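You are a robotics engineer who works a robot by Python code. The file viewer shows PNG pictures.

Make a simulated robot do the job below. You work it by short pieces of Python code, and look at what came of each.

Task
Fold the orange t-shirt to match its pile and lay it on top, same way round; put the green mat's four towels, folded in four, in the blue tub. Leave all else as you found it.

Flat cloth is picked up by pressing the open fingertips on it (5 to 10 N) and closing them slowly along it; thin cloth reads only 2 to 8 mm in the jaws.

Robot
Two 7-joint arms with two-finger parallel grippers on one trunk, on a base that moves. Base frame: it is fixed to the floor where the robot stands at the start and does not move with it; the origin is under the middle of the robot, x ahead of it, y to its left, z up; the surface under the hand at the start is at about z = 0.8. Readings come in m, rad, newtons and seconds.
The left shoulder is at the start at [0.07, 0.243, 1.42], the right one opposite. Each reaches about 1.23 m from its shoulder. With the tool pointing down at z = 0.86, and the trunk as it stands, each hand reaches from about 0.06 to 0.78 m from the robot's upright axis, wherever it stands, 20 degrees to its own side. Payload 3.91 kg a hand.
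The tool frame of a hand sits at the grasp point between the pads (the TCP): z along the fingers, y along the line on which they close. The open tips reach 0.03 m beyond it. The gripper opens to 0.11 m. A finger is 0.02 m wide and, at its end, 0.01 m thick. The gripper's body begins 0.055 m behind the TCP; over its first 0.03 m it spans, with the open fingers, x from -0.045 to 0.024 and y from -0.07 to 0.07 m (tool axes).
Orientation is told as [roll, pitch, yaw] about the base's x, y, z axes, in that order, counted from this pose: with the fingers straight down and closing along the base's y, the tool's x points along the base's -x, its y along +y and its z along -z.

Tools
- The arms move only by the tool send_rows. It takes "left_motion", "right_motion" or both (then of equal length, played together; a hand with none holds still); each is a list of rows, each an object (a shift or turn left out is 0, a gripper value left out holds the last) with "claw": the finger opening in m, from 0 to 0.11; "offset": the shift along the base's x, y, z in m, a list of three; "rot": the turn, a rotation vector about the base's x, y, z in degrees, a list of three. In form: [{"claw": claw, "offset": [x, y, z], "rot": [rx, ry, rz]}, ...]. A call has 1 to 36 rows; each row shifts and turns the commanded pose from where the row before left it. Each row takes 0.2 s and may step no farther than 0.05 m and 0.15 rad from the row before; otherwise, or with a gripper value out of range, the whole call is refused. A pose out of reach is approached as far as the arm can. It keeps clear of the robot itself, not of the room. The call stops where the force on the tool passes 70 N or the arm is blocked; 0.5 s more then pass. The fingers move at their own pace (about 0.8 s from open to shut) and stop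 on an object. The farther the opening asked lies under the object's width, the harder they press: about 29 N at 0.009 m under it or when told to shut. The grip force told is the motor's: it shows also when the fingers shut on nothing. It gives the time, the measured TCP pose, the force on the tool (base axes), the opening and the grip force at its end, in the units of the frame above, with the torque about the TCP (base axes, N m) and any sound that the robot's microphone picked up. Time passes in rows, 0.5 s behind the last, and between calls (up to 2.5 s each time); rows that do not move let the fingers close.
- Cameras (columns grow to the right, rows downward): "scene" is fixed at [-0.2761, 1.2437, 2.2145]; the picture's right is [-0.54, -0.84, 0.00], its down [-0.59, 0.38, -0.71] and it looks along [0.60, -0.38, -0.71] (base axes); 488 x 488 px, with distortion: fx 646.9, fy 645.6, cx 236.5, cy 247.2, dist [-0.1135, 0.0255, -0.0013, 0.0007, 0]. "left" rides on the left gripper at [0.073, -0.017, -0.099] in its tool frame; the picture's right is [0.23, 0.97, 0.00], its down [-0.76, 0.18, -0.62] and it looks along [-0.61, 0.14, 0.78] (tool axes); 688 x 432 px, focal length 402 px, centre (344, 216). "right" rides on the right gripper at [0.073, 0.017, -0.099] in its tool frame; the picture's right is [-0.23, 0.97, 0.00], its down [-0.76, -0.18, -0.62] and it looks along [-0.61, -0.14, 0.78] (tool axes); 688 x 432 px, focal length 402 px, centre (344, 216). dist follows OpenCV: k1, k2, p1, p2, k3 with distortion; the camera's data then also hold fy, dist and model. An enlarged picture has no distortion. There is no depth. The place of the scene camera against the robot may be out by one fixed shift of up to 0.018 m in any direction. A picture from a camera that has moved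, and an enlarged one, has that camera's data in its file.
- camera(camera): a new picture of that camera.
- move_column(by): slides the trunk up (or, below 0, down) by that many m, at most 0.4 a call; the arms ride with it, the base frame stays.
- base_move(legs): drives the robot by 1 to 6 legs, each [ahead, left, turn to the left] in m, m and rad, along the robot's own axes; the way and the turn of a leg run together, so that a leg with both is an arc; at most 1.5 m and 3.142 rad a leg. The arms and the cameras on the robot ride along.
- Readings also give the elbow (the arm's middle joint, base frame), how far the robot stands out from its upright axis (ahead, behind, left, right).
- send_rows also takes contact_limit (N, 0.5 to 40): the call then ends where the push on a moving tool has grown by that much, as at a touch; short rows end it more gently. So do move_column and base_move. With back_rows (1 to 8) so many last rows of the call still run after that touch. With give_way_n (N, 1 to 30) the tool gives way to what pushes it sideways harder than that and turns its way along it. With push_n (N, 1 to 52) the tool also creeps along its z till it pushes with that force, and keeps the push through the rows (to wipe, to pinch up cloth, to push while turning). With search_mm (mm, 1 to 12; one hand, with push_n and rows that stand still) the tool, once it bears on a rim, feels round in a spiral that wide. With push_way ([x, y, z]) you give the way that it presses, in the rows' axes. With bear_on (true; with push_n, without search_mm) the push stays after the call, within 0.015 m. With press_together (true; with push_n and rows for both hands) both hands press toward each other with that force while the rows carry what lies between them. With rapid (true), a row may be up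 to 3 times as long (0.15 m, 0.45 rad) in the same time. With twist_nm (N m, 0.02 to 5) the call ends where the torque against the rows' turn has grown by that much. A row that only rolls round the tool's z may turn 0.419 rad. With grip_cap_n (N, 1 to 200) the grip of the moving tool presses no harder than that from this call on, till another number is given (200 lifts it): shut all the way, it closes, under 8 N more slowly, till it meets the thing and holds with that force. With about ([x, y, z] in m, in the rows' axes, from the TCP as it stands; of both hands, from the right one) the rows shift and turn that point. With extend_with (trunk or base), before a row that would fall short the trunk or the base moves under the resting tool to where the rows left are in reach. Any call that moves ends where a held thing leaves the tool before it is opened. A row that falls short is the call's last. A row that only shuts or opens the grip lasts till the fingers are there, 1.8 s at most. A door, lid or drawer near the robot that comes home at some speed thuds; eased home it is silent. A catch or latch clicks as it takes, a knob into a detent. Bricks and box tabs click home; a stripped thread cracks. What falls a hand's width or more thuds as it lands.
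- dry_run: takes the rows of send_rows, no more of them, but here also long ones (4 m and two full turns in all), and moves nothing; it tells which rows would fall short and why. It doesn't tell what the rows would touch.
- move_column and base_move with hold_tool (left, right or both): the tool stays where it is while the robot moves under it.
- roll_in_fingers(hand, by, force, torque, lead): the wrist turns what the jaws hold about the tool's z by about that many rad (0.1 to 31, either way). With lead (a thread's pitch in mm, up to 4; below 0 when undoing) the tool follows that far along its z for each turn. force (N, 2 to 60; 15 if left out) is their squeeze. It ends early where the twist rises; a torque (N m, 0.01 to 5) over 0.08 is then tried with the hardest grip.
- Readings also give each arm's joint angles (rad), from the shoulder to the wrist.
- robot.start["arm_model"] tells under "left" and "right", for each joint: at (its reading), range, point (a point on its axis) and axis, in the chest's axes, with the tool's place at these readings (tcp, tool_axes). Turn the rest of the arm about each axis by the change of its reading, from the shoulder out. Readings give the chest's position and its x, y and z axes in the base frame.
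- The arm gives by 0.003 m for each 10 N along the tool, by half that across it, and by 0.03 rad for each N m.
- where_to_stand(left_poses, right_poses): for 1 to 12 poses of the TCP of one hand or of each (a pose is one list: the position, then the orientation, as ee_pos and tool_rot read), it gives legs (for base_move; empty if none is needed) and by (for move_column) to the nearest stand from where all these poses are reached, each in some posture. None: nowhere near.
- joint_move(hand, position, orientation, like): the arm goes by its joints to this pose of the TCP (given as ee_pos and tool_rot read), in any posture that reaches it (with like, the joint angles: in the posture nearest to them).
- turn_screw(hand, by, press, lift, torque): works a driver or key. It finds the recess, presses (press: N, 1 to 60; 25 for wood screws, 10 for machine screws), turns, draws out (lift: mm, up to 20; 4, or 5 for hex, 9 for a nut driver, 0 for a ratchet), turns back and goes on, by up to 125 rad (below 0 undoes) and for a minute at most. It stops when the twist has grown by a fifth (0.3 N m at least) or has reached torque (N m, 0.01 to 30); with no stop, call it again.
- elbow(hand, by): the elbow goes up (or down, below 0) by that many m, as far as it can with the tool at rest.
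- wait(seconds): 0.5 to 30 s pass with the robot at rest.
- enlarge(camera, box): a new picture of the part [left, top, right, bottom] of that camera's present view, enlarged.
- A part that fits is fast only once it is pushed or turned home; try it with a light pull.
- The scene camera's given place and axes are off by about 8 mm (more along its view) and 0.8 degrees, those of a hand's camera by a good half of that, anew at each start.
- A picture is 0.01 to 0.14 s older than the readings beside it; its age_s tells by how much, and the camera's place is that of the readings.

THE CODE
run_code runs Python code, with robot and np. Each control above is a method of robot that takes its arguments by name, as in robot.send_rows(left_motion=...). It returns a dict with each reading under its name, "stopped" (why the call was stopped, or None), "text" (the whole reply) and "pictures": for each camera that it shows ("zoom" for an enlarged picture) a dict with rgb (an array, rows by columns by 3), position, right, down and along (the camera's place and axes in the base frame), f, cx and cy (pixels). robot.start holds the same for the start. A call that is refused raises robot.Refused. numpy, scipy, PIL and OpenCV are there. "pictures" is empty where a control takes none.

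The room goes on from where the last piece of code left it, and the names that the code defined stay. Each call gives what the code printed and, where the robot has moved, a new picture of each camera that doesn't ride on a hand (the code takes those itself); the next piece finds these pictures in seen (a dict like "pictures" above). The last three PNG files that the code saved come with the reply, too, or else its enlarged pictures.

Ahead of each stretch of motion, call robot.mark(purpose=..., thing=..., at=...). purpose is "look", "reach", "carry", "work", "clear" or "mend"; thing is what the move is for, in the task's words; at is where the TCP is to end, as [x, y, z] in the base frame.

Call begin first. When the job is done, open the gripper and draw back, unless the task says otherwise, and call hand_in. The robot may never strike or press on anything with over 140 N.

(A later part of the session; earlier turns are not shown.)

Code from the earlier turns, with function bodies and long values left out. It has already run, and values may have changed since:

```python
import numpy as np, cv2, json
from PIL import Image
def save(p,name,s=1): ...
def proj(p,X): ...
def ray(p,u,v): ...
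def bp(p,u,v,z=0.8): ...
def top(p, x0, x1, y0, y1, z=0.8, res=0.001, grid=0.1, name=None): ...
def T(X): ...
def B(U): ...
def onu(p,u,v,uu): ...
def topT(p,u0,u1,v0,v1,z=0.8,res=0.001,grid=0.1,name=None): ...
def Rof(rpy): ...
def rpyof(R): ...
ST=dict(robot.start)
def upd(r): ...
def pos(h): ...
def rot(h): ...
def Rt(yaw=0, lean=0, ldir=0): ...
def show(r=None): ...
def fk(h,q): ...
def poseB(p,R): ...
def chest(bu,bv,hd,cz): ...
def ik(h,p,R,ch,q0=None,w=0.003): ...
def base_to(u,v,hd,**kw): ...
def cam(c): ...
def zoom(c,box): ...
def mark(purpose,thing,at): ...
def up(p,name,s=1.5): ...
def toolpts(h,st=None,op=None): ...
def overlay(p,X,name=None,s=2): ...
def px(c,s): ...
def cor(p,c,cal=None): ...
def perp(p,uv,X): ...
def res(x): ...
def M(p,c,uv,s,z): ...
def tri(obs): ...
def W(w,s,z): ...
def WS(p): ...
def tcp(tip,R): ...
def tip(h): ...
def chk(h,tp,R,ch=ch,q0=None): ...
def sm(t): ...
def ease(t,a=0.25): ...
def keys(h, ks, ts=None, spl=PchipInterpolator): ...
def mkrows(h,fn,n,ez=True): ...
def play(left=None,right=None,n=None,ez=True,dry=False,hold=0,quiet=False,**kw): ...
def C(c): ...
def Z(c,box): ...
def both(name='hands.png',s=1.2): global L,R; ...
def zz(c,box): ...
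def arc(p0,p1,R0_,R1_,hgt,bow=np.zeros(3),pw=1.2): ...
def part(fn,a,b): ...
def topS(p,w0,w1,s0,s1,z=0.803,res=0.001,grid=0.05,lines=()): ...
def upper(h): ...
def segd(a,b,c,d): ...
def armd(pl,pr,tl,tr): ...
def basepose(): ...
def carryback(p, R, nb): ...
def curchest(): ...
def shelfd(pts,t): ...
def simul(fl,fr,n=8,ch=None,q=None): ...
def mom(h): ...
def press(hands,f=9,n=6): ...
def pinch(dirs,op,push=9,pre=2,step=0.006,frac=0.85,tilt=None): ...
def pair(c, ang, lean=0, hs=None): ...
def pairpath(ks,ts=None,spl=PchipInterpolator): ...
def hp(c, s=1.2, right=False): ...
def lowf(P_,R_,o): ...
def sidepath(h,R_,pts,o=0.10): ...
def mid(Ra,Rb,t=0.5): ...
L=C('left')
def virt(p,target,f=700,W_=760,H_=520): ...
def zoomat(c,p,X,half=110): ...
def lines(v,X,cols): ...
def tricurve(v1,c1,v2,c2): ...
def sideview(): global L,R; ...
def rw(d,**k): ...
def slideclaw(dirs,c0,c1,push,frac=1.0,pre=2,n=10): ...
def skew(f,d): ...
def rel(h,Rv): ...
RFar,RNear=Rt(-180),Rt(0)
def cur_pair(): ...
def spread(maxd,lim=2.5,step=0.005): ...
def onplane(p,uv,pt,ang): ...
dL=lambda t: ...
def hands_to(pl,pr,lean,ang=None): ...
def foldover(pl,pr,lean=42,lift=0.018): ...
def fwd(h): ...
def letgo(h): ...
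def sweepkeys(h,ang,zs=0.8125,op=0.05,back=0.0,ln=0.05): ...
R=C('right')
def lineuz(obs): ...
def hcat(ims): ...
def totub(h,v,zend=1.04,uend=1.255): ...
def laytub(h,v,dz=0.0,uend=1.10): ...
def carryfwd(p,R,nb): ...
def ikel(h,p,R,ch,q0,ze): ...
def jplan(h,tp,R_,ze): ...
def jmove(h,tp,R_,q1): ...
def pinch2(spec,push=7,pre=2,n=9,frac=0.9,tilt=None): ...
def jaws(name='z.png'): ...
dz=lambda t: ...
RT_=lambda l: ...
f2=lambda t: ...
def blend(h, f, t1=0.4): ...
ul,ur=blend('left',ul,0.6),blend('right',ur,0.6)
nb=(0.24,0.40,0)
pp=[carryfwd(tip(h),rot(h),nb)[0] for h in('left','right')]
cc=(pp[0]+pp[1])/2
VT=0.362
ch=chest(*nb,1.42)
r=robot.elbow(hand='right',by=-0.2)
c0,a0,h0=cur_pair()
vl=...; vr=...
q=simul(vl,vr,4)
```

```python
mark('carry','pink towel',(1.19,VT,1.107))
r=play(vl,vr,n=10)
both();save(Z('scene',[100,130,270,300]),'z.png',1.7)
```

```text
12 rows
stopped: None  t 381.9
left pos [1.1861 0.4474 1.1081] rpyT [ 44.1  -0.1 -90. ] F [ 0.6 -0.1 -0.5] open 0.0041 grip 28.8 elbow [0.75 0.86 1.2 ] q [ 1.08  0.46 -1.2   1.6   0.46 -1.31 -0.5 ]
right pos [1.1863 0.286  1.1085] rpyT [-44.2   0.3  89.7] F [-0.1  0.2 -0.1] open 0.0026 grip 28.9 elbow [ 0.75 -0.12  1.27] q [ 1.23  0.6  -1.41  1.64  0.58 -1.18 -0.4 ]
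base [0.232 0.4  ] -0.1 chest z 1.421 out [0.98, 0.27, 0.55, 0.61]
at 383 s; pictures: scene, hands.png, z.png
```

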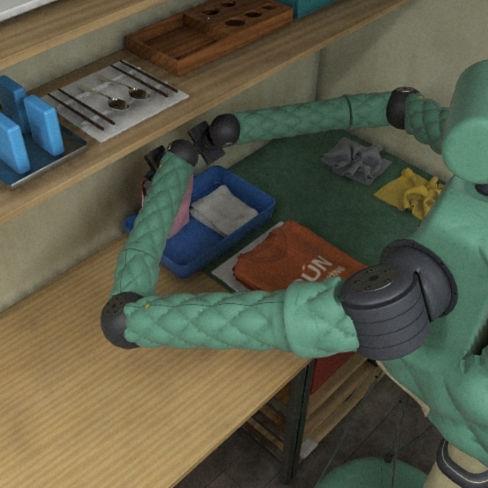

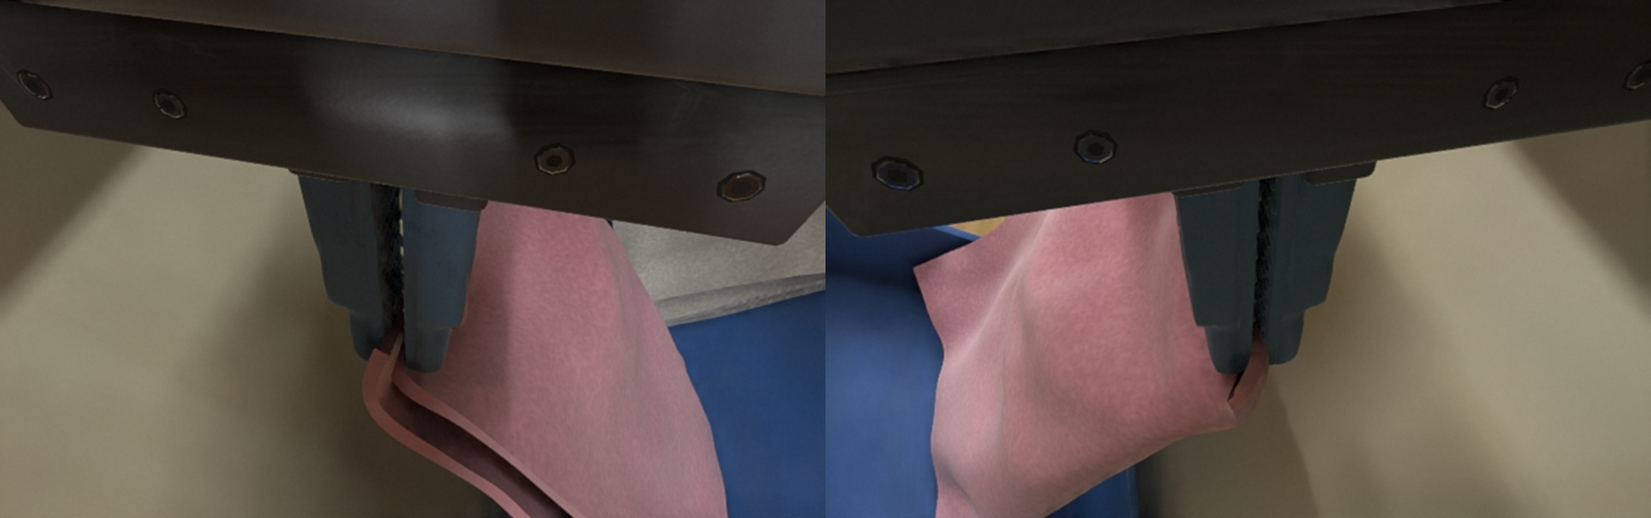

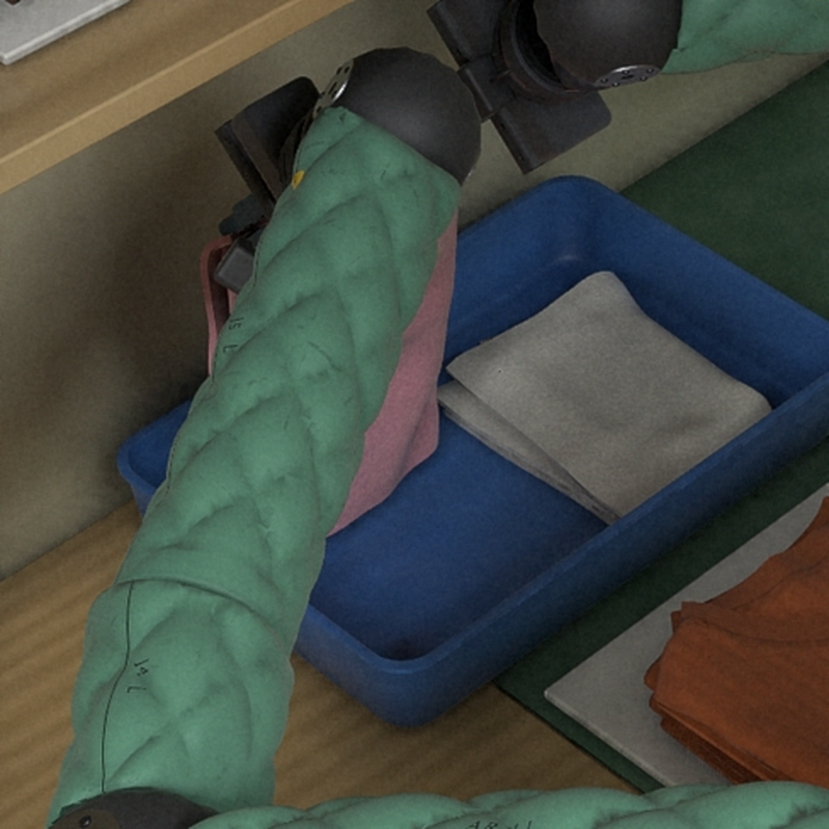

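```python
for z_ in(0.825,0.84):print(T(bp(R,*hp((913,268),right=True),z_)).round(3))
zs=Z('scene',[100,130,270,300])
for z_ in(0.825,0.84):print([T(bp(zs,*px(c,1.7),z_)).round(3) for c in[(437,448),(410,470),(328,537)]])
topT(R,1.0,1.35,0.2,0.56,z=0.83,res=0.0005,grid=0.05,name='t.png');
```

```text
[1.169 0.486 0.825]
[1.166 0.475 0.84 ]
[array([1.207, 0.306, 0.825]), array([1.204, 0.333, 0.825]), array([1.195, 0.413, 0.825])]
[array([1.195, 0.317, 0.84 ]), array([1.192, 0.344, 0.84 ]), array([1.182, 0.423, 0.84 ])]
at 385 s; pictures: t.png
```

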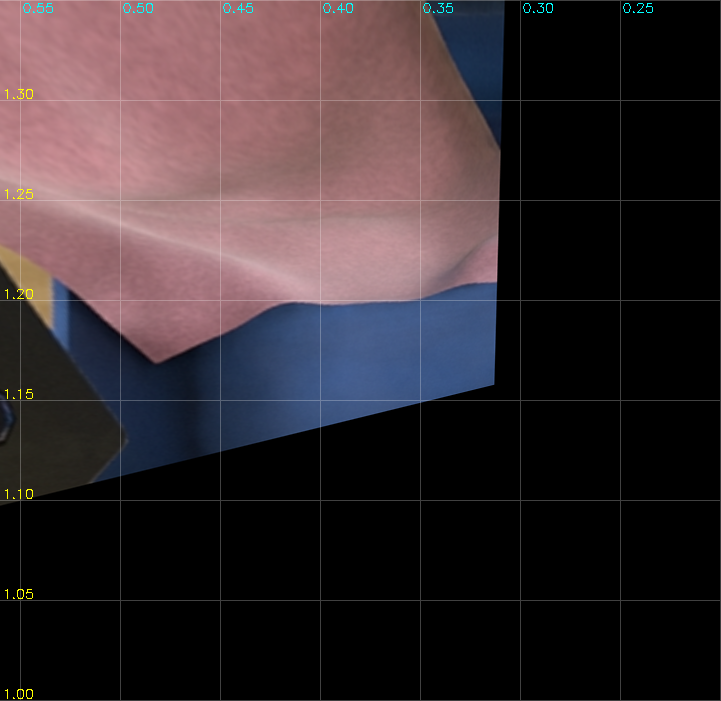

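```python
c0,a0,h0=cur_pair();VT=0.354
vl,vr=pairpath([(c0,a0,-44,h0),((1.252,VT,1.072),0,-42,0.0805),((1.235,VT,1.035),0,-37,0.0805),((1.18,VT,0.988),0,-28,0.0805),((1.12,VT,0.952),0,-17,0.0805),((1.062,VT,0.932),0,-6,0.0805)],ts=[0,0.2,0.37,0.58,0.79,1])
dz=lambda t:np.array([0,0,-0.004*min(1,5*t)])
mark('work','pink towel',(1.06,VT,0.962))
r=play(skew(vl,dz),skew(vr,lambda t:-dz(t)),n=14)
both();save(Z('scene',[100,130,270,300]),'z.png',1.7)
Image.fromarray(np.hstack([topT(p_,1.02,1.32,0.22,0.52,z=0.811,res=0.0005,grid=0.05) for p_ in(L,R)])).save('t.png')
```

```text
14 rows
stopped: None  t 388.5
left pos [1.0591 0.4343 0.9574] rpyT [  6.    0.1 -89.7] F [ 0.2 -0.4  0. ] open 0.0043 grip 29.6 elbow [0.73 0.84 1.14] q [ 0.96  0.43 -1.2   1.55  0.92 -1.57 -0.57]
right pos [1.0582 0.2738 0.9653] rpyT [-6.  -0.4 90. ] F [ 0.1  0.1 -0.5] open 0.0026 grip 29.1 elbow [ 0.73 -0.12  1.23] q [ 1.13  0.61 -1.44  1.61  1.12 -1.4  -0.56]
base [0.232 0.4  ] -0.1 chest z 1.4218 out [0.87, 0.27, 0.53, 0.61]
at 389 s; pictures: scene, hands.png, z.png, t.png
```

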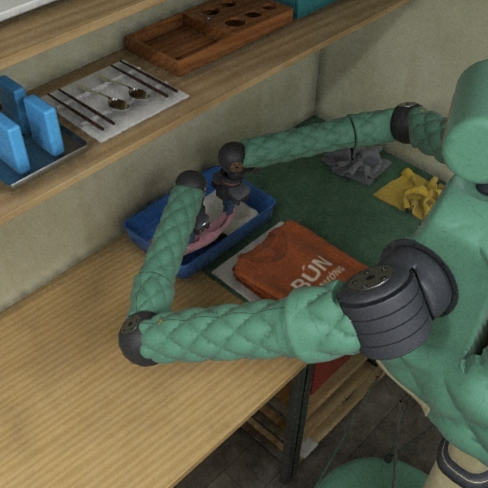

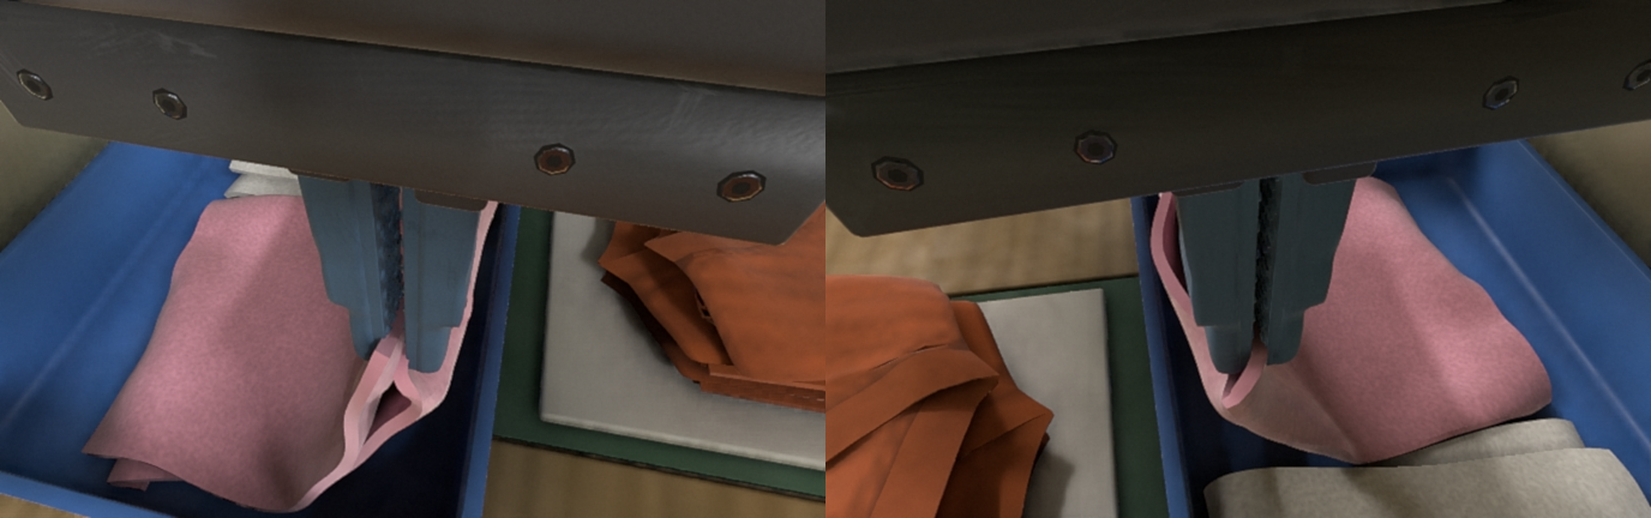

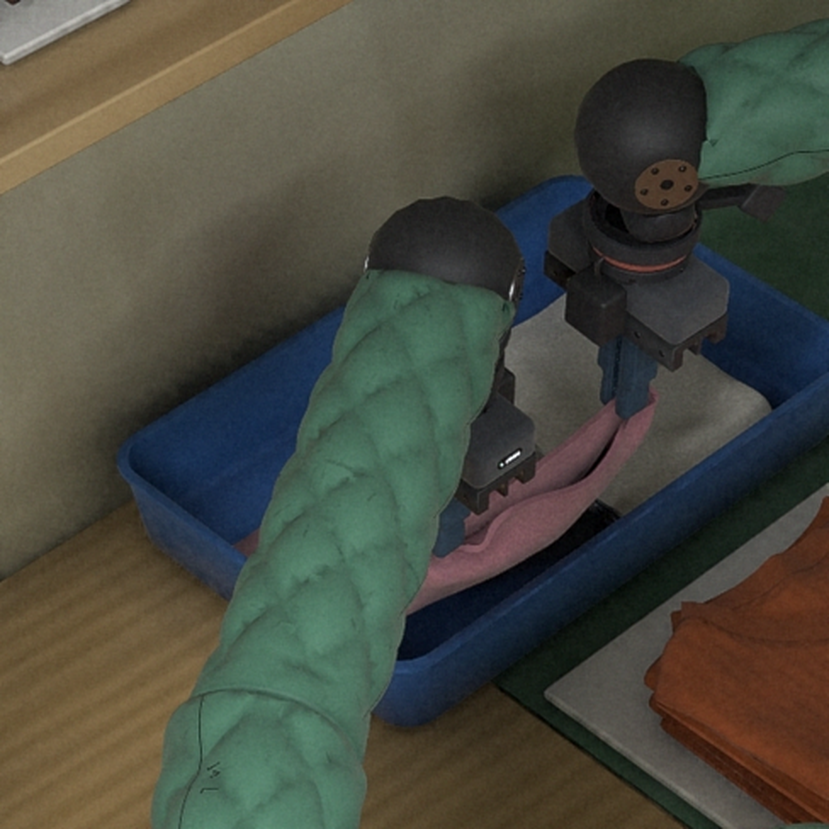

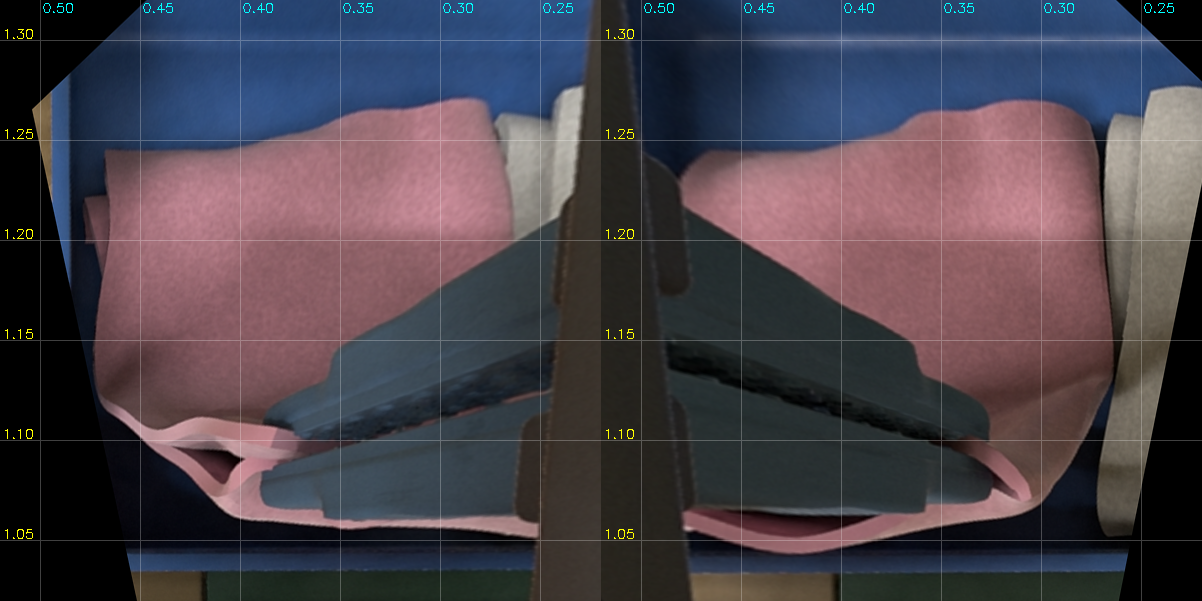

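```python
Image.fromarray(np.hstack([zz('left',[470,0,660,130]),zz('right',[50,60,240,190])])).save('z.png')
```

```text
at 389 s; pictures: z.png
```

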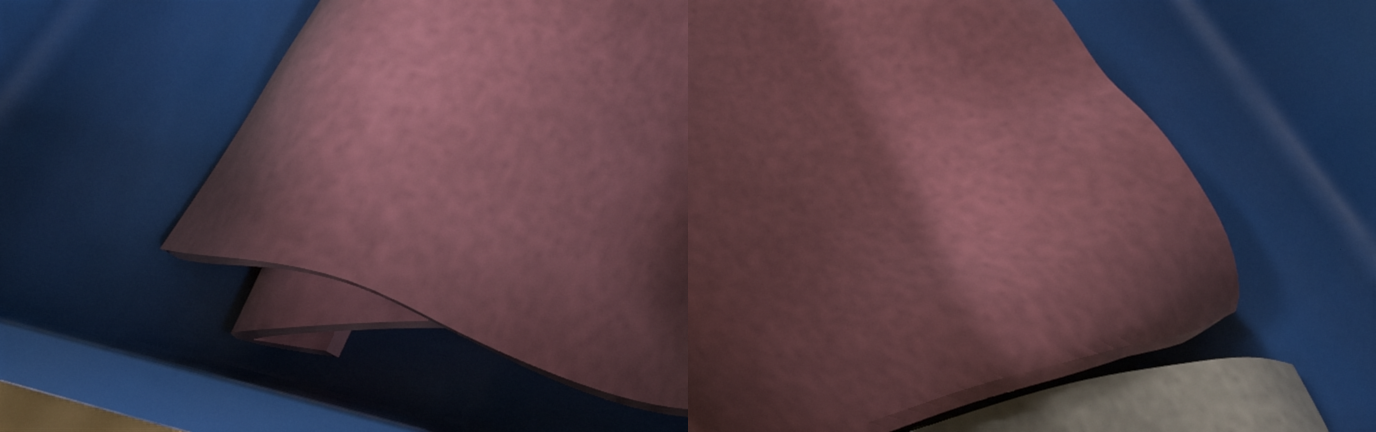

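```python
mark('work','pink towel',(1.01,VT,0.968))
r=play(keys('left',[(tip('left')+[-0.048,0,0.008],Rt(-90,-3,0))]),keys('right',[(tip('right')+[-0.056,0,0.008],Rt(90,-3,0))]),n=6)
both()
Image.fromarray(np.hstack([topT(p_,1.02,1.32,0.22,0.52,z=0.811,res=0.0005,grid=0.05) for p_ in(L,R)])).save('t.png')
```

```text
6 rows
stopped: None  t 390.4
left pos [1.0132 0.4342 0.9657] rpyT [  2.8   0.  -90. ] F [ 0.1  0.1 -0.4] open 0.0043 grip 28.9 elbow [0.72 0.85 1.14] q [ 0.94  0.46 -1.19  1.65  0.96 -1.63 -0.52]
right pos [1.0048 0.274  0.9734] rpyT [-2.8  0.1 90. ] F [ 0.1  0.2 -0.5] open 0.0026 grip 29.2 elbow [ 0.71 -0.14  1.23] q [ 1.13  0.66 -1.45  1.73  1.15 -1.45 -0.5 ]
base [0.232 0.4  ] -0.1 chest z 1.4218 out [0.83, 0.27, 0.54, 0.63]
at 390 s; pictures: scene, hands.png, t.png
```

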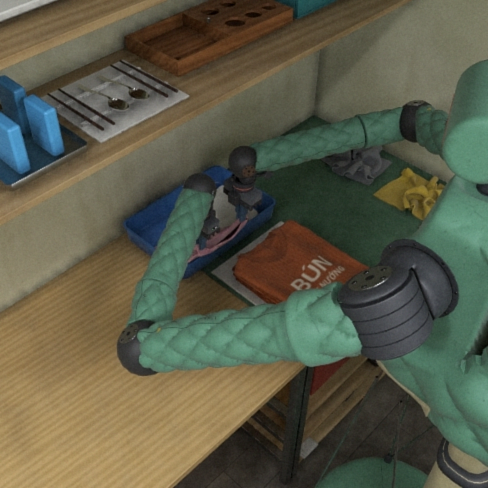

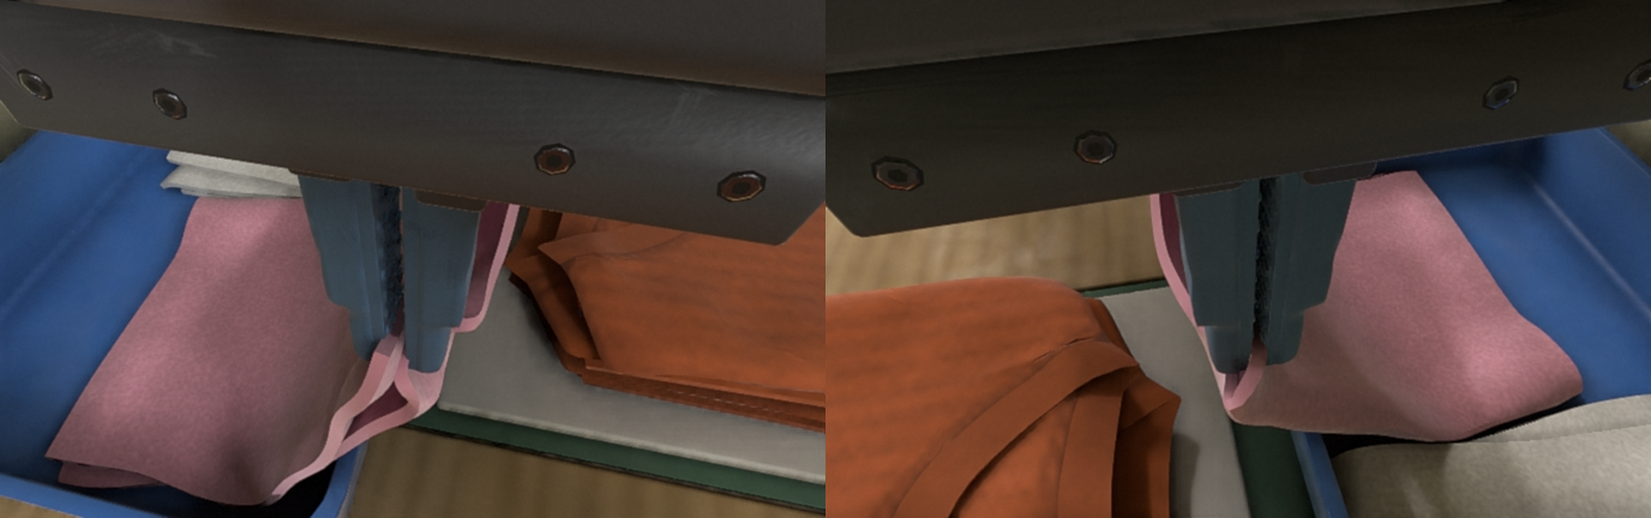

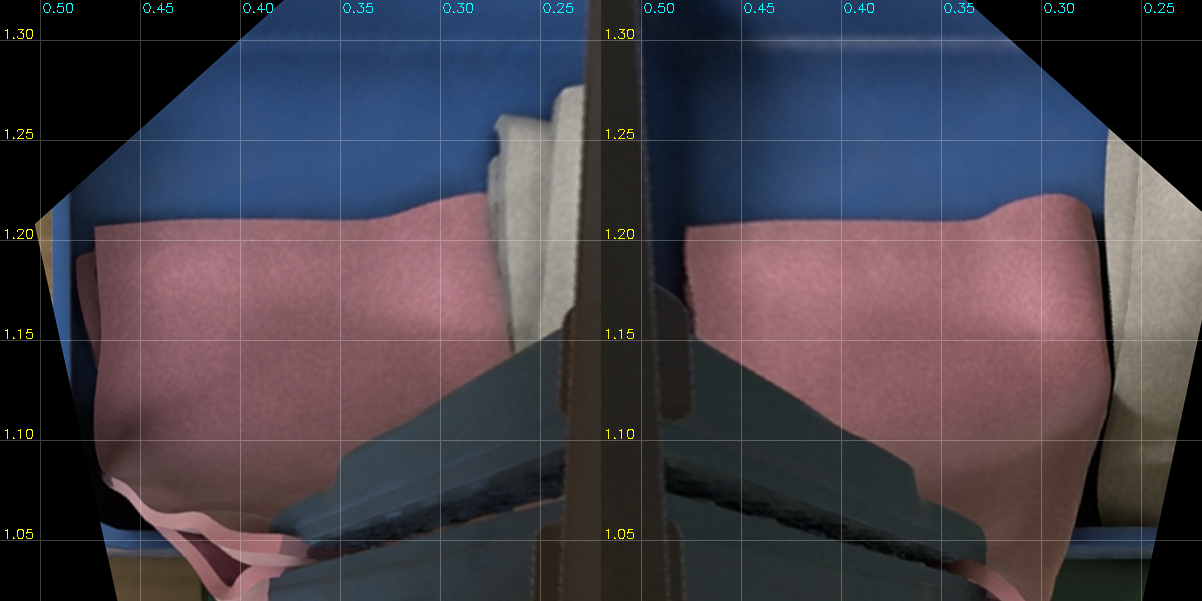

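```python
Image.fromarray(zz('left',[510,0,680,110])).save('z.png')
def foldtub(pl,pr,lean):
    out=[]
    for h,p,yw in(('left',pl,-90),('right',pr,90)):
        p0=tip(h);p=np.array(p);m=lambda t,z:np.r_[(p0+(p-p0)*t)[:2],z]
        out.append(keys(h,[(m(0.35,0.933),Rt(yw,0,0)),(m(0.72,0.897),Rt(yw,lean*0.5,0)),(m(0.93,0.858),Rt(yw,lean*0.9,0)),(p,Rt(yw,lean,0))],ts=[0.3,0.6,0.83,1]))
    return out
fl,fr=foldtub((1.187,0.448,0.836),(1.193,0.288,0.84),12)
simul(fl,fr,4);play(fl,fr,n=10,dry=True)
```

```text
0.00 l e0.000 q[ 0.9  0.5 -1.2  1.6  1.  -1.6 -0.5] elb[0.72 0.85 1.14] shelf0.23 rwall0.92 r e0.000 q[ 1.1  0.6 -1.5  1.7  1.2 -1.4 -0.5] elb[ 0.72 -0.14  1.23] shelf0.22 rwall0.35 d0.16
0.25 l e0.000 q[ 1.   0.4 -1.2  1.5  1.  -1.6 -0.6] elb[0.74 0.82 1.15] shelf0.23 rwall0.92 r e0.000 q[ 1.1  0.6 -1.4  1.5  1.2 -1.5 -0.6] elb[ 0.74 -0.1   1.23] shelf0.21 rwall0.38 d0.16
0.50 l e0.000 q[ 1.   0.3 -1.2  1.2  1.1 -1.6 -0.8] elb[0.76 0.78 1.16] shelf0.24 rwall0.93 r e0.000 q[ 1.2  0.5 -1.4  1.3  1.3 -1.5 -0.8] elb[ 0.77 -0.05  1.22] shelf0.21 rwall0.44 d0.16
0.75 l e0.000 q[ 1.   0.2 -1.2  0.9  1.1 -1.6 -0.9] elb[0.78 0.71 1.17] shelf0.25 rwall0.93 r e0.000 q[ 1.2  0.3 -1.4  0.9  1.3 -1.5 -1. ] elb[0.79 0.03 1.21] shelf0.23 rwall0.51 d0.16
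1.00 l e0.000 q[ 1.1  0.1 -1.2  0.6  1.1 -1.5 -1.1] elb[0.79 0.65 1.18] shelf0.26 rwall0.93 r e0.000 q[ 1.1  0.2 -1.4  0.7  1.3 -1.5 -1.1] elb[0.8  0.09 1.2 ] shelf0.23 rwall0.58 d0.16
10 every row is in reach
at 390 s; pictures: scene, z.png
```

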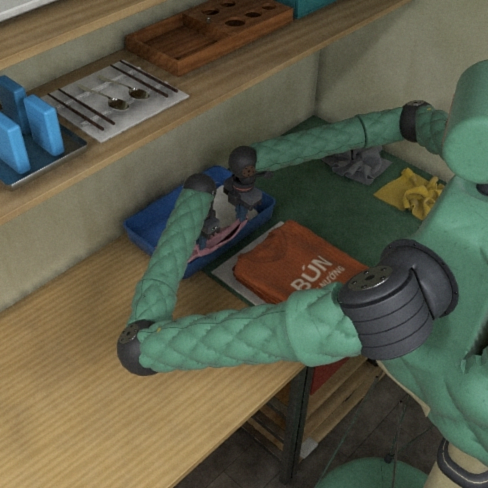

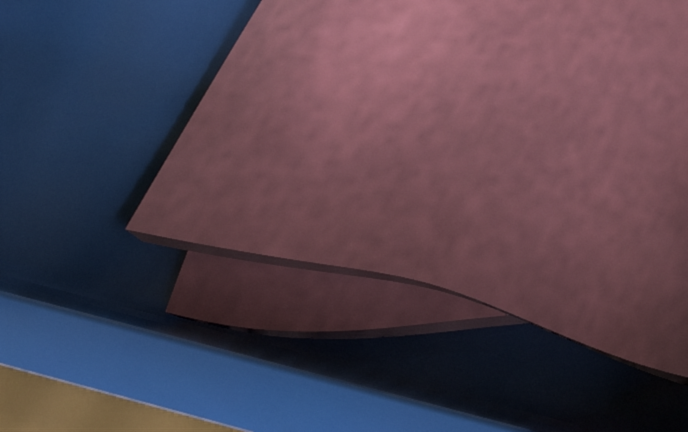

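```python
mark('work','pink towel',(1.196,0.368,0.867))
r=play(fl,fr,n=11)
both();save(Z('scene',[110,150,260,290]),'z.png',1.7)
```

```text
11 rows
stopped: None  t 393.0
left pos [1.1927 0.4488 0.8645] rpyT [-11.9  -0.3 -90. ] F [0.3 0.2 0.3] open 0.0043 grip 29.0 elbow [0.79 0.68 1.17] q [ 1.06  0.12 -1.17  0.72  1.1  -1.56 -1.03]
right pos [1.1992 0.2883 0.8693] rpyT [12.  -0.1 90. ] F [ 0.5 -0.1 -0.3] open 0.0026 grip 28.6 elbow [0.8  0.07 1.21] q [ 1.15  0.23 -1.42  0.76  1.35 -1.48 -1.05]
base [0.232 0.4  ] -0.1 chest z 1.4205 out [1.07, 0.27, 0.37, 0.42]
at 393 s; pictures: scene, hands.png, z.png
```

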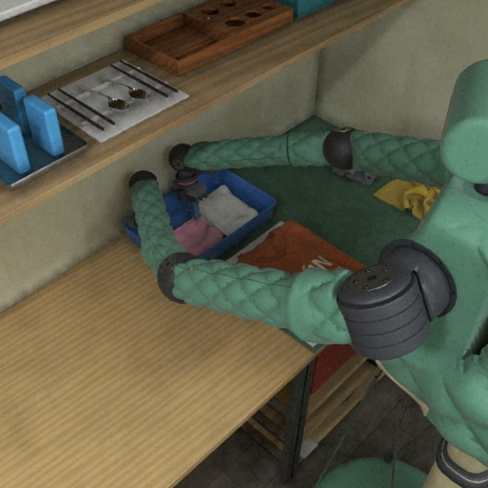

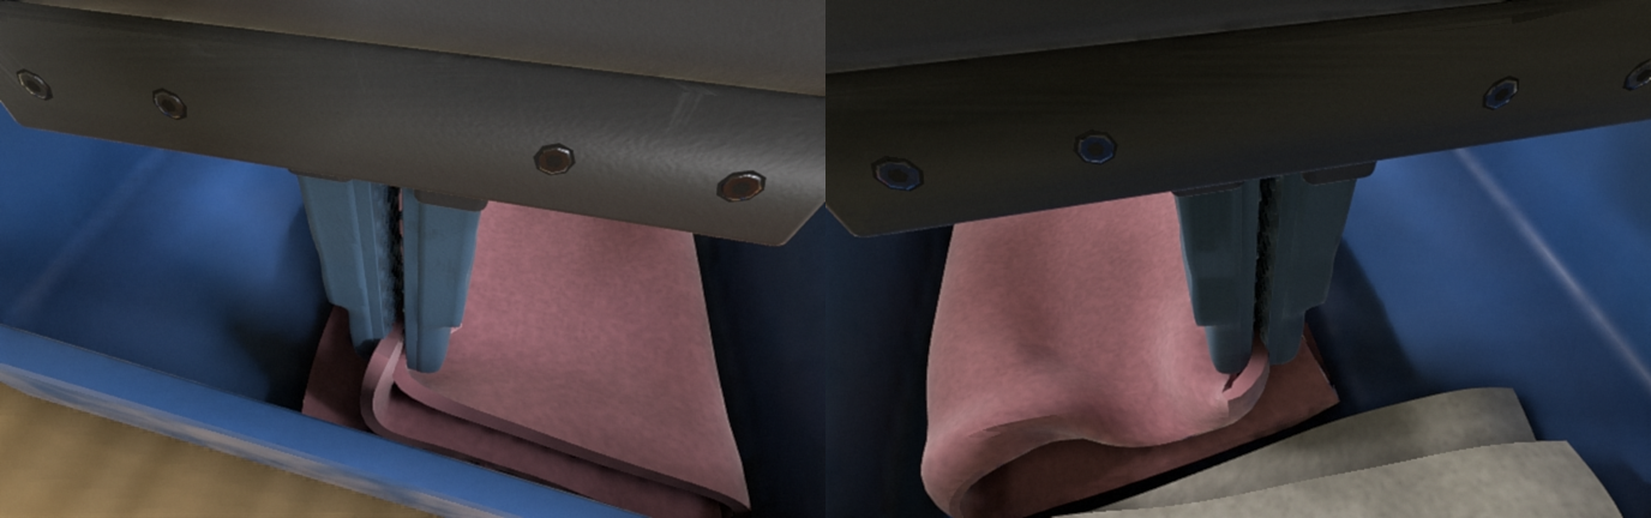

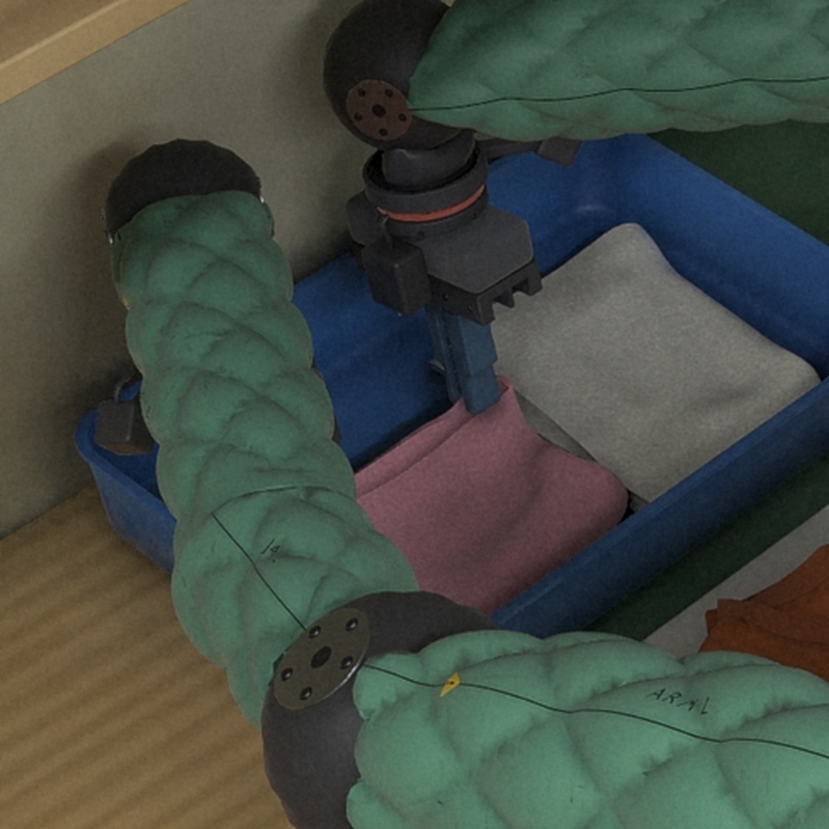

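```python
def rel(h,yw):
    p=tip(h)
    return keys(h,[(p+[0.003,0,0.001],None,0.034),(p+[0.010,0,0.02],None,0.04),(p+[-0.005,0,0.06],Rt(yw,3,0),0.04),(p+[-0.045,0,0.09],Rt(yw,-3,0),0.04)],ts=[0.35,0.55,0.78,1])
mark('clear','pink towel',(1.145,0.368,0.957))
r=play(rel('left',-90),rel('right',90),n=9)
both();save(Z('scene',[110,150,260,290]),'z.png',1.7)
Image.fromarray(np.hstack([topT(p_,1.02,1.32,0.22,0.52,z=0.82,res=0.0005,grid=0.05) for p_ in(L,R)])).save('t.png')
```

```text
9 rows
stopped: None  t 396.5
left pos [1.1398 0.448  0.9563] rpyT [  3.    0.1 -90.2] F [0.4 0.3 0. ] open 0.0398 grip 0.0 elbow [0.76 0.8  1.17] q [ 1.03  0.35 -1.19  1.3   0.99 -1.55 -0.73]
right pos [1.1458 0.2876 0.9608] rpyT [-3.2  0.2 90.1] F [ 0.1 -0.  -0.1] open 0.0394 grip 0.0 elbow [ 0.77 -0.06  1.24] q [ 1.18  0.48 -1.44  1.32  1.19 -1.4  -0.72]
base [0.232 0.4  ] -0.1 chest z 1.4209 out [0.96, 0.27, 0.49, 0.55]
at 397 s; pictures: scene, hands.png, z.png, t.png
```

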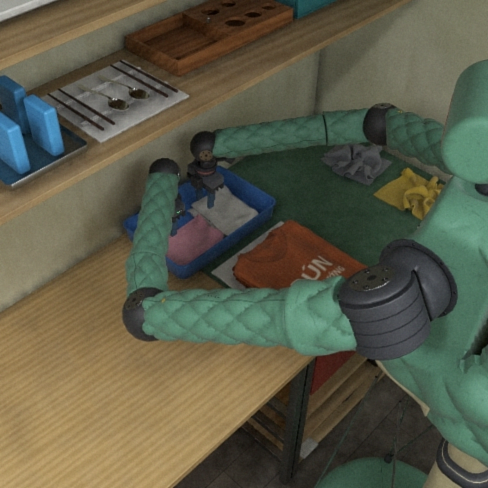

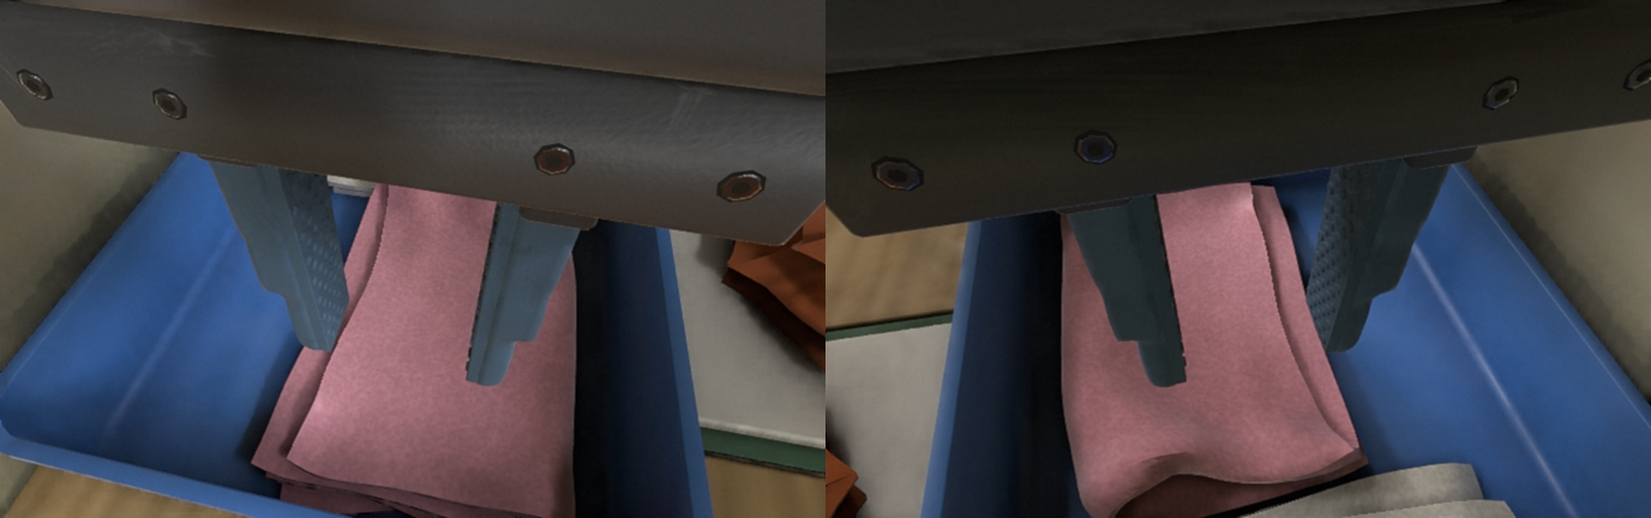

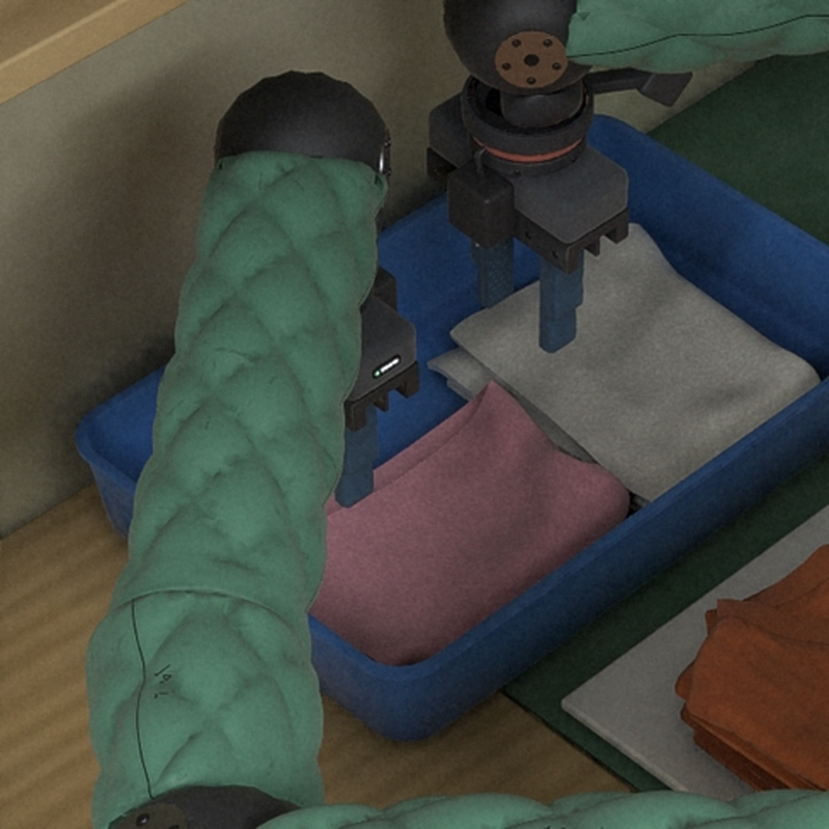

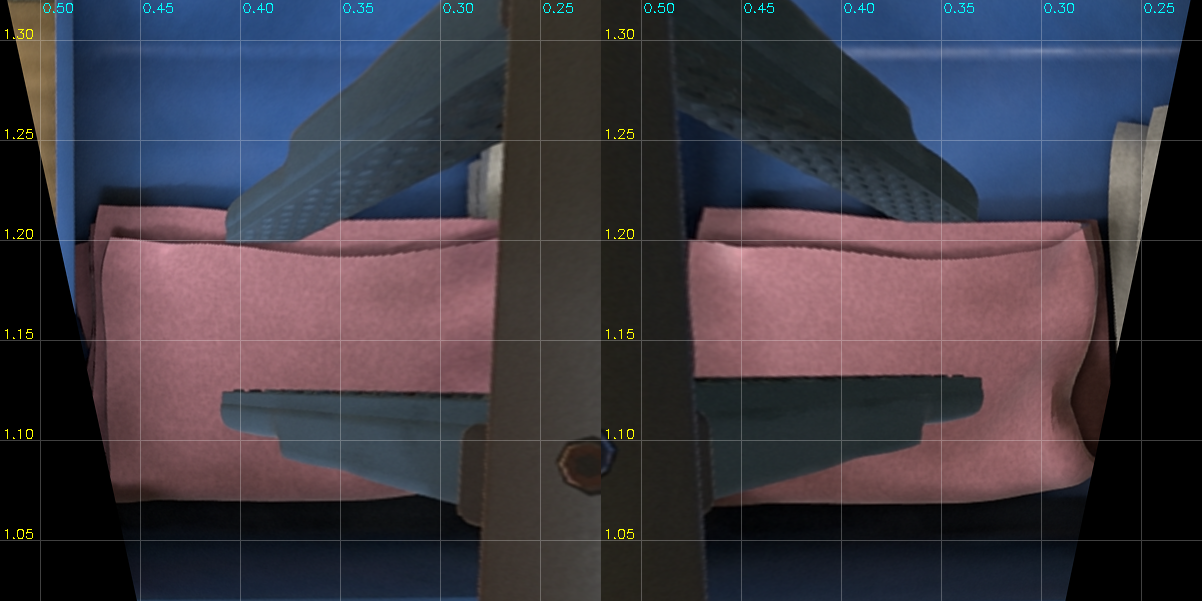

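```python
nb=(0.22,0.39,-48);ch=chest(*nb,1.42)
hl,hr=np.array([0.858,-0.25,0.93]),np.array([0.655,-0.265,0.93])
bl,br=carryback(hl,RFar,nb),carryback(hr,RNear,nb);print(bl[0].round(3),br[0].round(3))
fl=keys('left',[(bl[0],bl[1],0.04)]);fr=keys('right',[(br[0],br[1],0.04)])
q=simul(fl,fr,1)
u0,v0,h0_=basepose()
for t in np.linspace(0,1,7):
    b=(u0+(nb[0]-u0)*t,v0+(nb[1]-v0)*t,h0_+(nb[2]-h0_)*t);c,Rc=chest(*b,1.42)
    print(np.round(b,2),[(fk(h,q[h])[2][3]@Rc.T+c).round(2) for h in q])
dl=lambda t:(hl+[0,0,-0.125*t],RFar,0);dr=lambda t:(hr+[0,0,-0.125*t],RNear,0)
q=simul(dl,dr,1,ch,q)
ul,ur=pairpath([((0.757,-0.27,0.805),-88,-2,0.102),((0.757,-0.26,0.90),-84,-6,0.12),((0.745,-0.2,1.03),-68,-16,0.15),((0.73,-0.10,1.15),-54,-27,0.175)])
q=simul(ul,ur,4,ch,q)
```

```text
[1.134 0.444 0.93 ] [1.009 0.284 0.93 ]
0.00 l e0.000 q[ 1.   0.3 -1.2  1.3  1.  -1.5 -0.8] elb[0.77 0.79 1.17] shelf0.23 rwall0.93 r e0.000 q[ 1.2  0.5 -1.4  1.3  1.2 -1.4 -0.7] elb[ 0.78 -0.05  1.23] shelf0.20 rwall0.43 d0.16
1.00 l e0.000 q[ 1.1  0.4 -1.3  1.2  1.1 -1.5 -1.5] elb[0.78 0.79 1.19] shelf0.22 rwall0.93 r e0.000 q[ 1.1  0.6 -1.4  1.7  1.1 -1.5  0.2] elb[ 0.72 -0.12  1.19] shelf0.23 rwall0.36 d0.20
[ 0.23  0.4  -0.12] [array([0.77, 0.79, 1.19]), array([ 0.71, -0.12,  1.2 ])]
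[ 0.23  0.4  -8.1 ] [array([0.81, 0.71, 1.19]), array([ 0.63, -0.19,  1.2 ])]
[  0.23   0.4  -16.08] [array([0.85, 0.63, 1.19]), array([ 0.54, -0.24,  1.2 ])]
[  0.23   0.4  -24.06] [array([0.87, 0.53, 1.19]), array([ 0.45, -0.28,  1.2 ])]
[  0.22   0.39 -32.04] [array([0.89, 0.44, 1.19]), array([ 0.35, -0.3 ,  1.2 ])]
[  0.22   0.39 -40.02] [array([0.88, 0.35, 1.19]), array([ 0.25, -0.32,  1.2 ])]
[  0.22   0.39 -48.  ] [array([0.87, 0.25, 1.19]), array([ 0.15, -0.32,  1.2 ])]
0.00 l e0.000 q[ 1.1  0.3 -1.3  1.2  1.1 -1.5 -1.5] elb[0.87 0.25 1.19] shelf0.24 rwall0.23 r e0.000 q[ 1.1  0.6 -1.4  1.6  1.1 -1.5  0.2] elb[ 0.16 -0.31  1.2 ] shelf0.42 rwall0.17 d0.20
1.00 l e0.000 q[ 1.   0.3 -1.3  1.   1.1 -1.4 -1.6] elb[0.83 0.24 1.14] shelf0.29 rwall0.23 r e0.000 q[ 1.   0.5 -1.4  1.5  1.1 -1.4  0.1] elb[ 0.17 -0.29  1.15] shelf0.50 rwall0.20 d0.20
0.00 l e0.000 q[ 1.   0.2 -1.3  1.   1.  -1.3 -1.5] elb[0.82 0.23 1.14] shelf0.30 rwall0.22 r e0.000 q[ 1.   0.5 -1.4  1.5  1.  -1.4  0.1] elb[ 0.17 -0.29  1.15] shelf0.50 rwall0.20 d0.20
0.25 l e0.000 q[ 1.   0.3 -1.3  1.2  1.1 -1.4 -1.5] elb[0.86 0.26 1.16] shelf0.26 rwall0.23 r e0.000 q[ 1.   0.6 -1.4  1.6  1.  -1.4  0.1] elb[ 0.15 -0.31  1.18] shelf0.46 rwall0.18 d0.23
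0.50 l e0.000 q[ 1.   0.5 -1.2  1.4  1.  -1.4 -1.2] elb[0.9  0.33 1.18] shelf0.23 rwall0.28 r e0.000 q[ 1.1  0.7 -1.4  1.8  1.  -1.5  0.1] elb[ 0.12 -0.33  1.23] shelf0.44 rwall0.15 d0.27
0.75 l e0.000 q[ 1.   0.7 -1.1  1.8  1.  -1.5 -0.9] elb[0.94 0.44 1.2 ] shelf0.18 rwall0.38 r e0.000 q[ 1.2  0.7 -1.4  2.   1.  -1.6 -0. ] elb[ 0.1  -0.35  1.27] shelf0.44 rwall0.14 d0.31
1.00 l e0.000 q[ 1.   0.9 -1.   2.2  0.9 -1.5 -0.6] elb[0.95 0.55 1.23] shelf0.15 rwall0.50 r e0.000 q[ 1.3  0.8 -1.4  2.2  0.9 -1.6 -0.1] elb[ 0.09 -0.36  1.31] shelf0.46 rwall0.13 d0.35
at 397 s; pictures: none, as the robot has not moved
```

```python
nb=(0.19,0.41,-47);ch=chest(*nb,1.42)
hl,hr=np.array([0.858,-0.245,0.93]),np.array([0.655,-0.255,0.935])
bl,br=carryback(hl,RFar,nb),carryback(hr,RNear,nb);print(bl[0].round(3),br[0].round(3),carryfwd(tip('left'),rot('left'),nb)[0])
qr=jplan('right',br[0],br[1],1.11)
q={'left':np.array(ST['left_joint angles']),'right':qr}
dl=lambda t:(hl+[0,0,-0.125*t],RFar,0);dr=lambda t:(hr+[0,0,-0.125*t],RNear,0)
q=simul(dl,dr,1,ch,q)
ul,ur=pairpath([((0.757,-0.27,0.805),-88,-2,0.102),((0.757,-0.255,0.90),-84,-6,0.12),((0.74,-0.19,1.03),-68,-18,0.15),((0.72,-0.11,1.15),-52,-32,0.175)])
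q=simul(ul,ur,4,ch,q)
```

```text
[1.167 0.44  0.93 ] [1.035 0.285 0.935] [ 0.84663435 -0.22113453  0.92634061]
right [1.14  0.284 0.938] elb [ 0.77 -0.06  1.23] [0.19 0.42]
right [1.116 0.293 0.933] elb [ 0.76 -0.06  1.21] [0.21 0.42]
right [1.093 0.298 0.931] elb [ 0.74 -0.07  1.18] [0.22 0.42]
right [1.073 0.298 0.931] elb [ 0.73 -0.07  1.16] [0.23 0.42]
right [1.053 0.294 0.932] elb [ 0.71 -0.07  1.13] [0.23 0.41]
right [1.035 0.285 0.935] elb [ 0.69 -0.08  1.11] [0.23 0.41]
[ 0.85  0.5  -1.03  1.59  0.95 -1.7   0.05]
0.00 l e0.000 q[ 1.1  0.3 -1.3  1.1  1.1 -1.5 -1.6] elb[0.83 0.25 1.2 ] shelf0.26 rwall0.24 r e0.000 q[ 0.9  0.5 -1.   1.6  0.9 -1.7  0. ] elb[ 0.16 -0.24  1.11] shelf0.41 rwall0.23 d0.20
1.00 l e0.000 q[ 1.   0.2 -1.3  0.9  1.1 -1.4 -1.7] elb[0.78 0.23 1.15] shelf0.32 rwall0.24 r e0.000 q[ 0.8  0.4 -1.1  1.4  0.9 -1.5 -0. ] elb[ 0.16 -0.21  1.08] shelf0.49 rwall0.23 d0.20
0.00 l e0.000 q[ 1.   0.2 -1.3  0.8  1.1 -1.3 -1.6] elb[0.77 0.22 1.15] shelf0.32 rwall0.22 r e0.000 q[ 0.8  0.4 -1.1  1.4  0.8 -1.5 -0.1] elb[ 0.16 -0.22  1.08] shelf0.50 rwall0.21 d0.20
0.25 l e0.000 q[ 1.1  0.3 -1.3  1.   1.1 -1.4 -1.5] elb[0.81 0.26 1.17] shelf0.28 rwall0.24 r e0.000 q[ 0.8  0.5 -1.1  1.5  0.9 -1.6 -0. ] elb[ 0.14 -0.24  1.1 ] shelf0.46 rwall0.22 d0.23
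0.50 l e0.000 q[ 1.   0.5 -1.2  1.4  1.  -1.4 -1.3] elb[0.87 0.34 1.18] shelf0.24 rwall0.29 r e0.000 q[ 0.9  0.6 -1.1  1.7  0.8 -1.7 -0.1] elb[ 0.11 -0.27  1.14] shelf0.44 rwall0.22 d0.27
0.75 l e0.000 q[ 1.   0.7 -1.1  1.8  0.9 -1.4 -0.9] elb[0.9  0.46 1.19] shelf0.20 rwall0.39 r e0.000 q[ 1.   0.7 -1.1  2.   0.8 -1.7 -0.2] elb[ 0.08 -0.29  1.18] shelf0.46 rwall0.19 d0.31
1.00 l e0.000 q[ 0.9  0.9 -1.   2.1  0.8 -1.5 -0.6] elb[0.91 0.56 1.22] shelf0.18 rwall0.50 r e0.000 q[ 1.   0.7 -1.1  2.2  0.7 -1.7 -0.3] elb[ 0.06 -0.31  1.22] shelf0.47 rwall0.17 d0.35
at 397 s; pictures: none, as the robot has not moved
```

```python
mark('reach','yellow towel',(0.655,-0.255,0.965))
jmove('right',br[0],br[1],qr)
base_to(*nb)
both()
Image.fromarray(np.hstack([topT(p_,0.58,0.98,-0.42,-0.17,z=0.806,res=0.0005,grid=0.05) for p_ in(L,R)])).save('t.png')
```

```text
stopped: None  t 398.5
left pos [1.14   0.4474 0.9563] rpyT [  3.    0.1 -90.2] F [ 0.4  0.1 -0.1] open 0.0398 grip 0.1 elbow [0.76 0.8  1.17] q [ 1.03  0.35 -1.19  1.29  0.99 -1.54 -0.74]
right pos [1.0348 0.2845 0.965 ] rpyT [ 0.3 -0.2 47.1] F [ 0.1 -0.1 -0.3] open 0.0394 grip 0.1 elbow [ 0.68 -0.08  1.11] q [ 0.84  0.51 -1.    1.62  0.94 -1.71  0.05]
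base [0.232 0.4  ] -0.1 chest z 1.4218 out [0.96, 0.27, 0.49, 0.58]
stopped: None  t 401.5
left pos [ 0.8411 -0.2196  0.9567] rpyT [ 3.000e+00  1.000e-01 -1.373e+02] F [ 0.1 -0.2  0.3] open 0.0398 grip 0.1 elbow [0.84 0.3  1.17] q [ 1.03  0.35 -1.19  1.29  0.99 -1.54 -0.73]
right pos [ 0.6505 -0.2536  0.966 ] rpyT [0.1 0.1 0.1] F [-0.2 -0.1 -0.1] open 0.0394 grip 0.1 elbow [ 0.14 -0.24  1.11] q [ 0.84  0.51 -1.01  1.62  0.94 -1.72  0.05]
base [0.193 0.41 ] -47.5 chest z 1.4218 out [0.96, 0.27, 0.49, 0.58]
at 402 s; pictures: scene, hands.png, t.png
```

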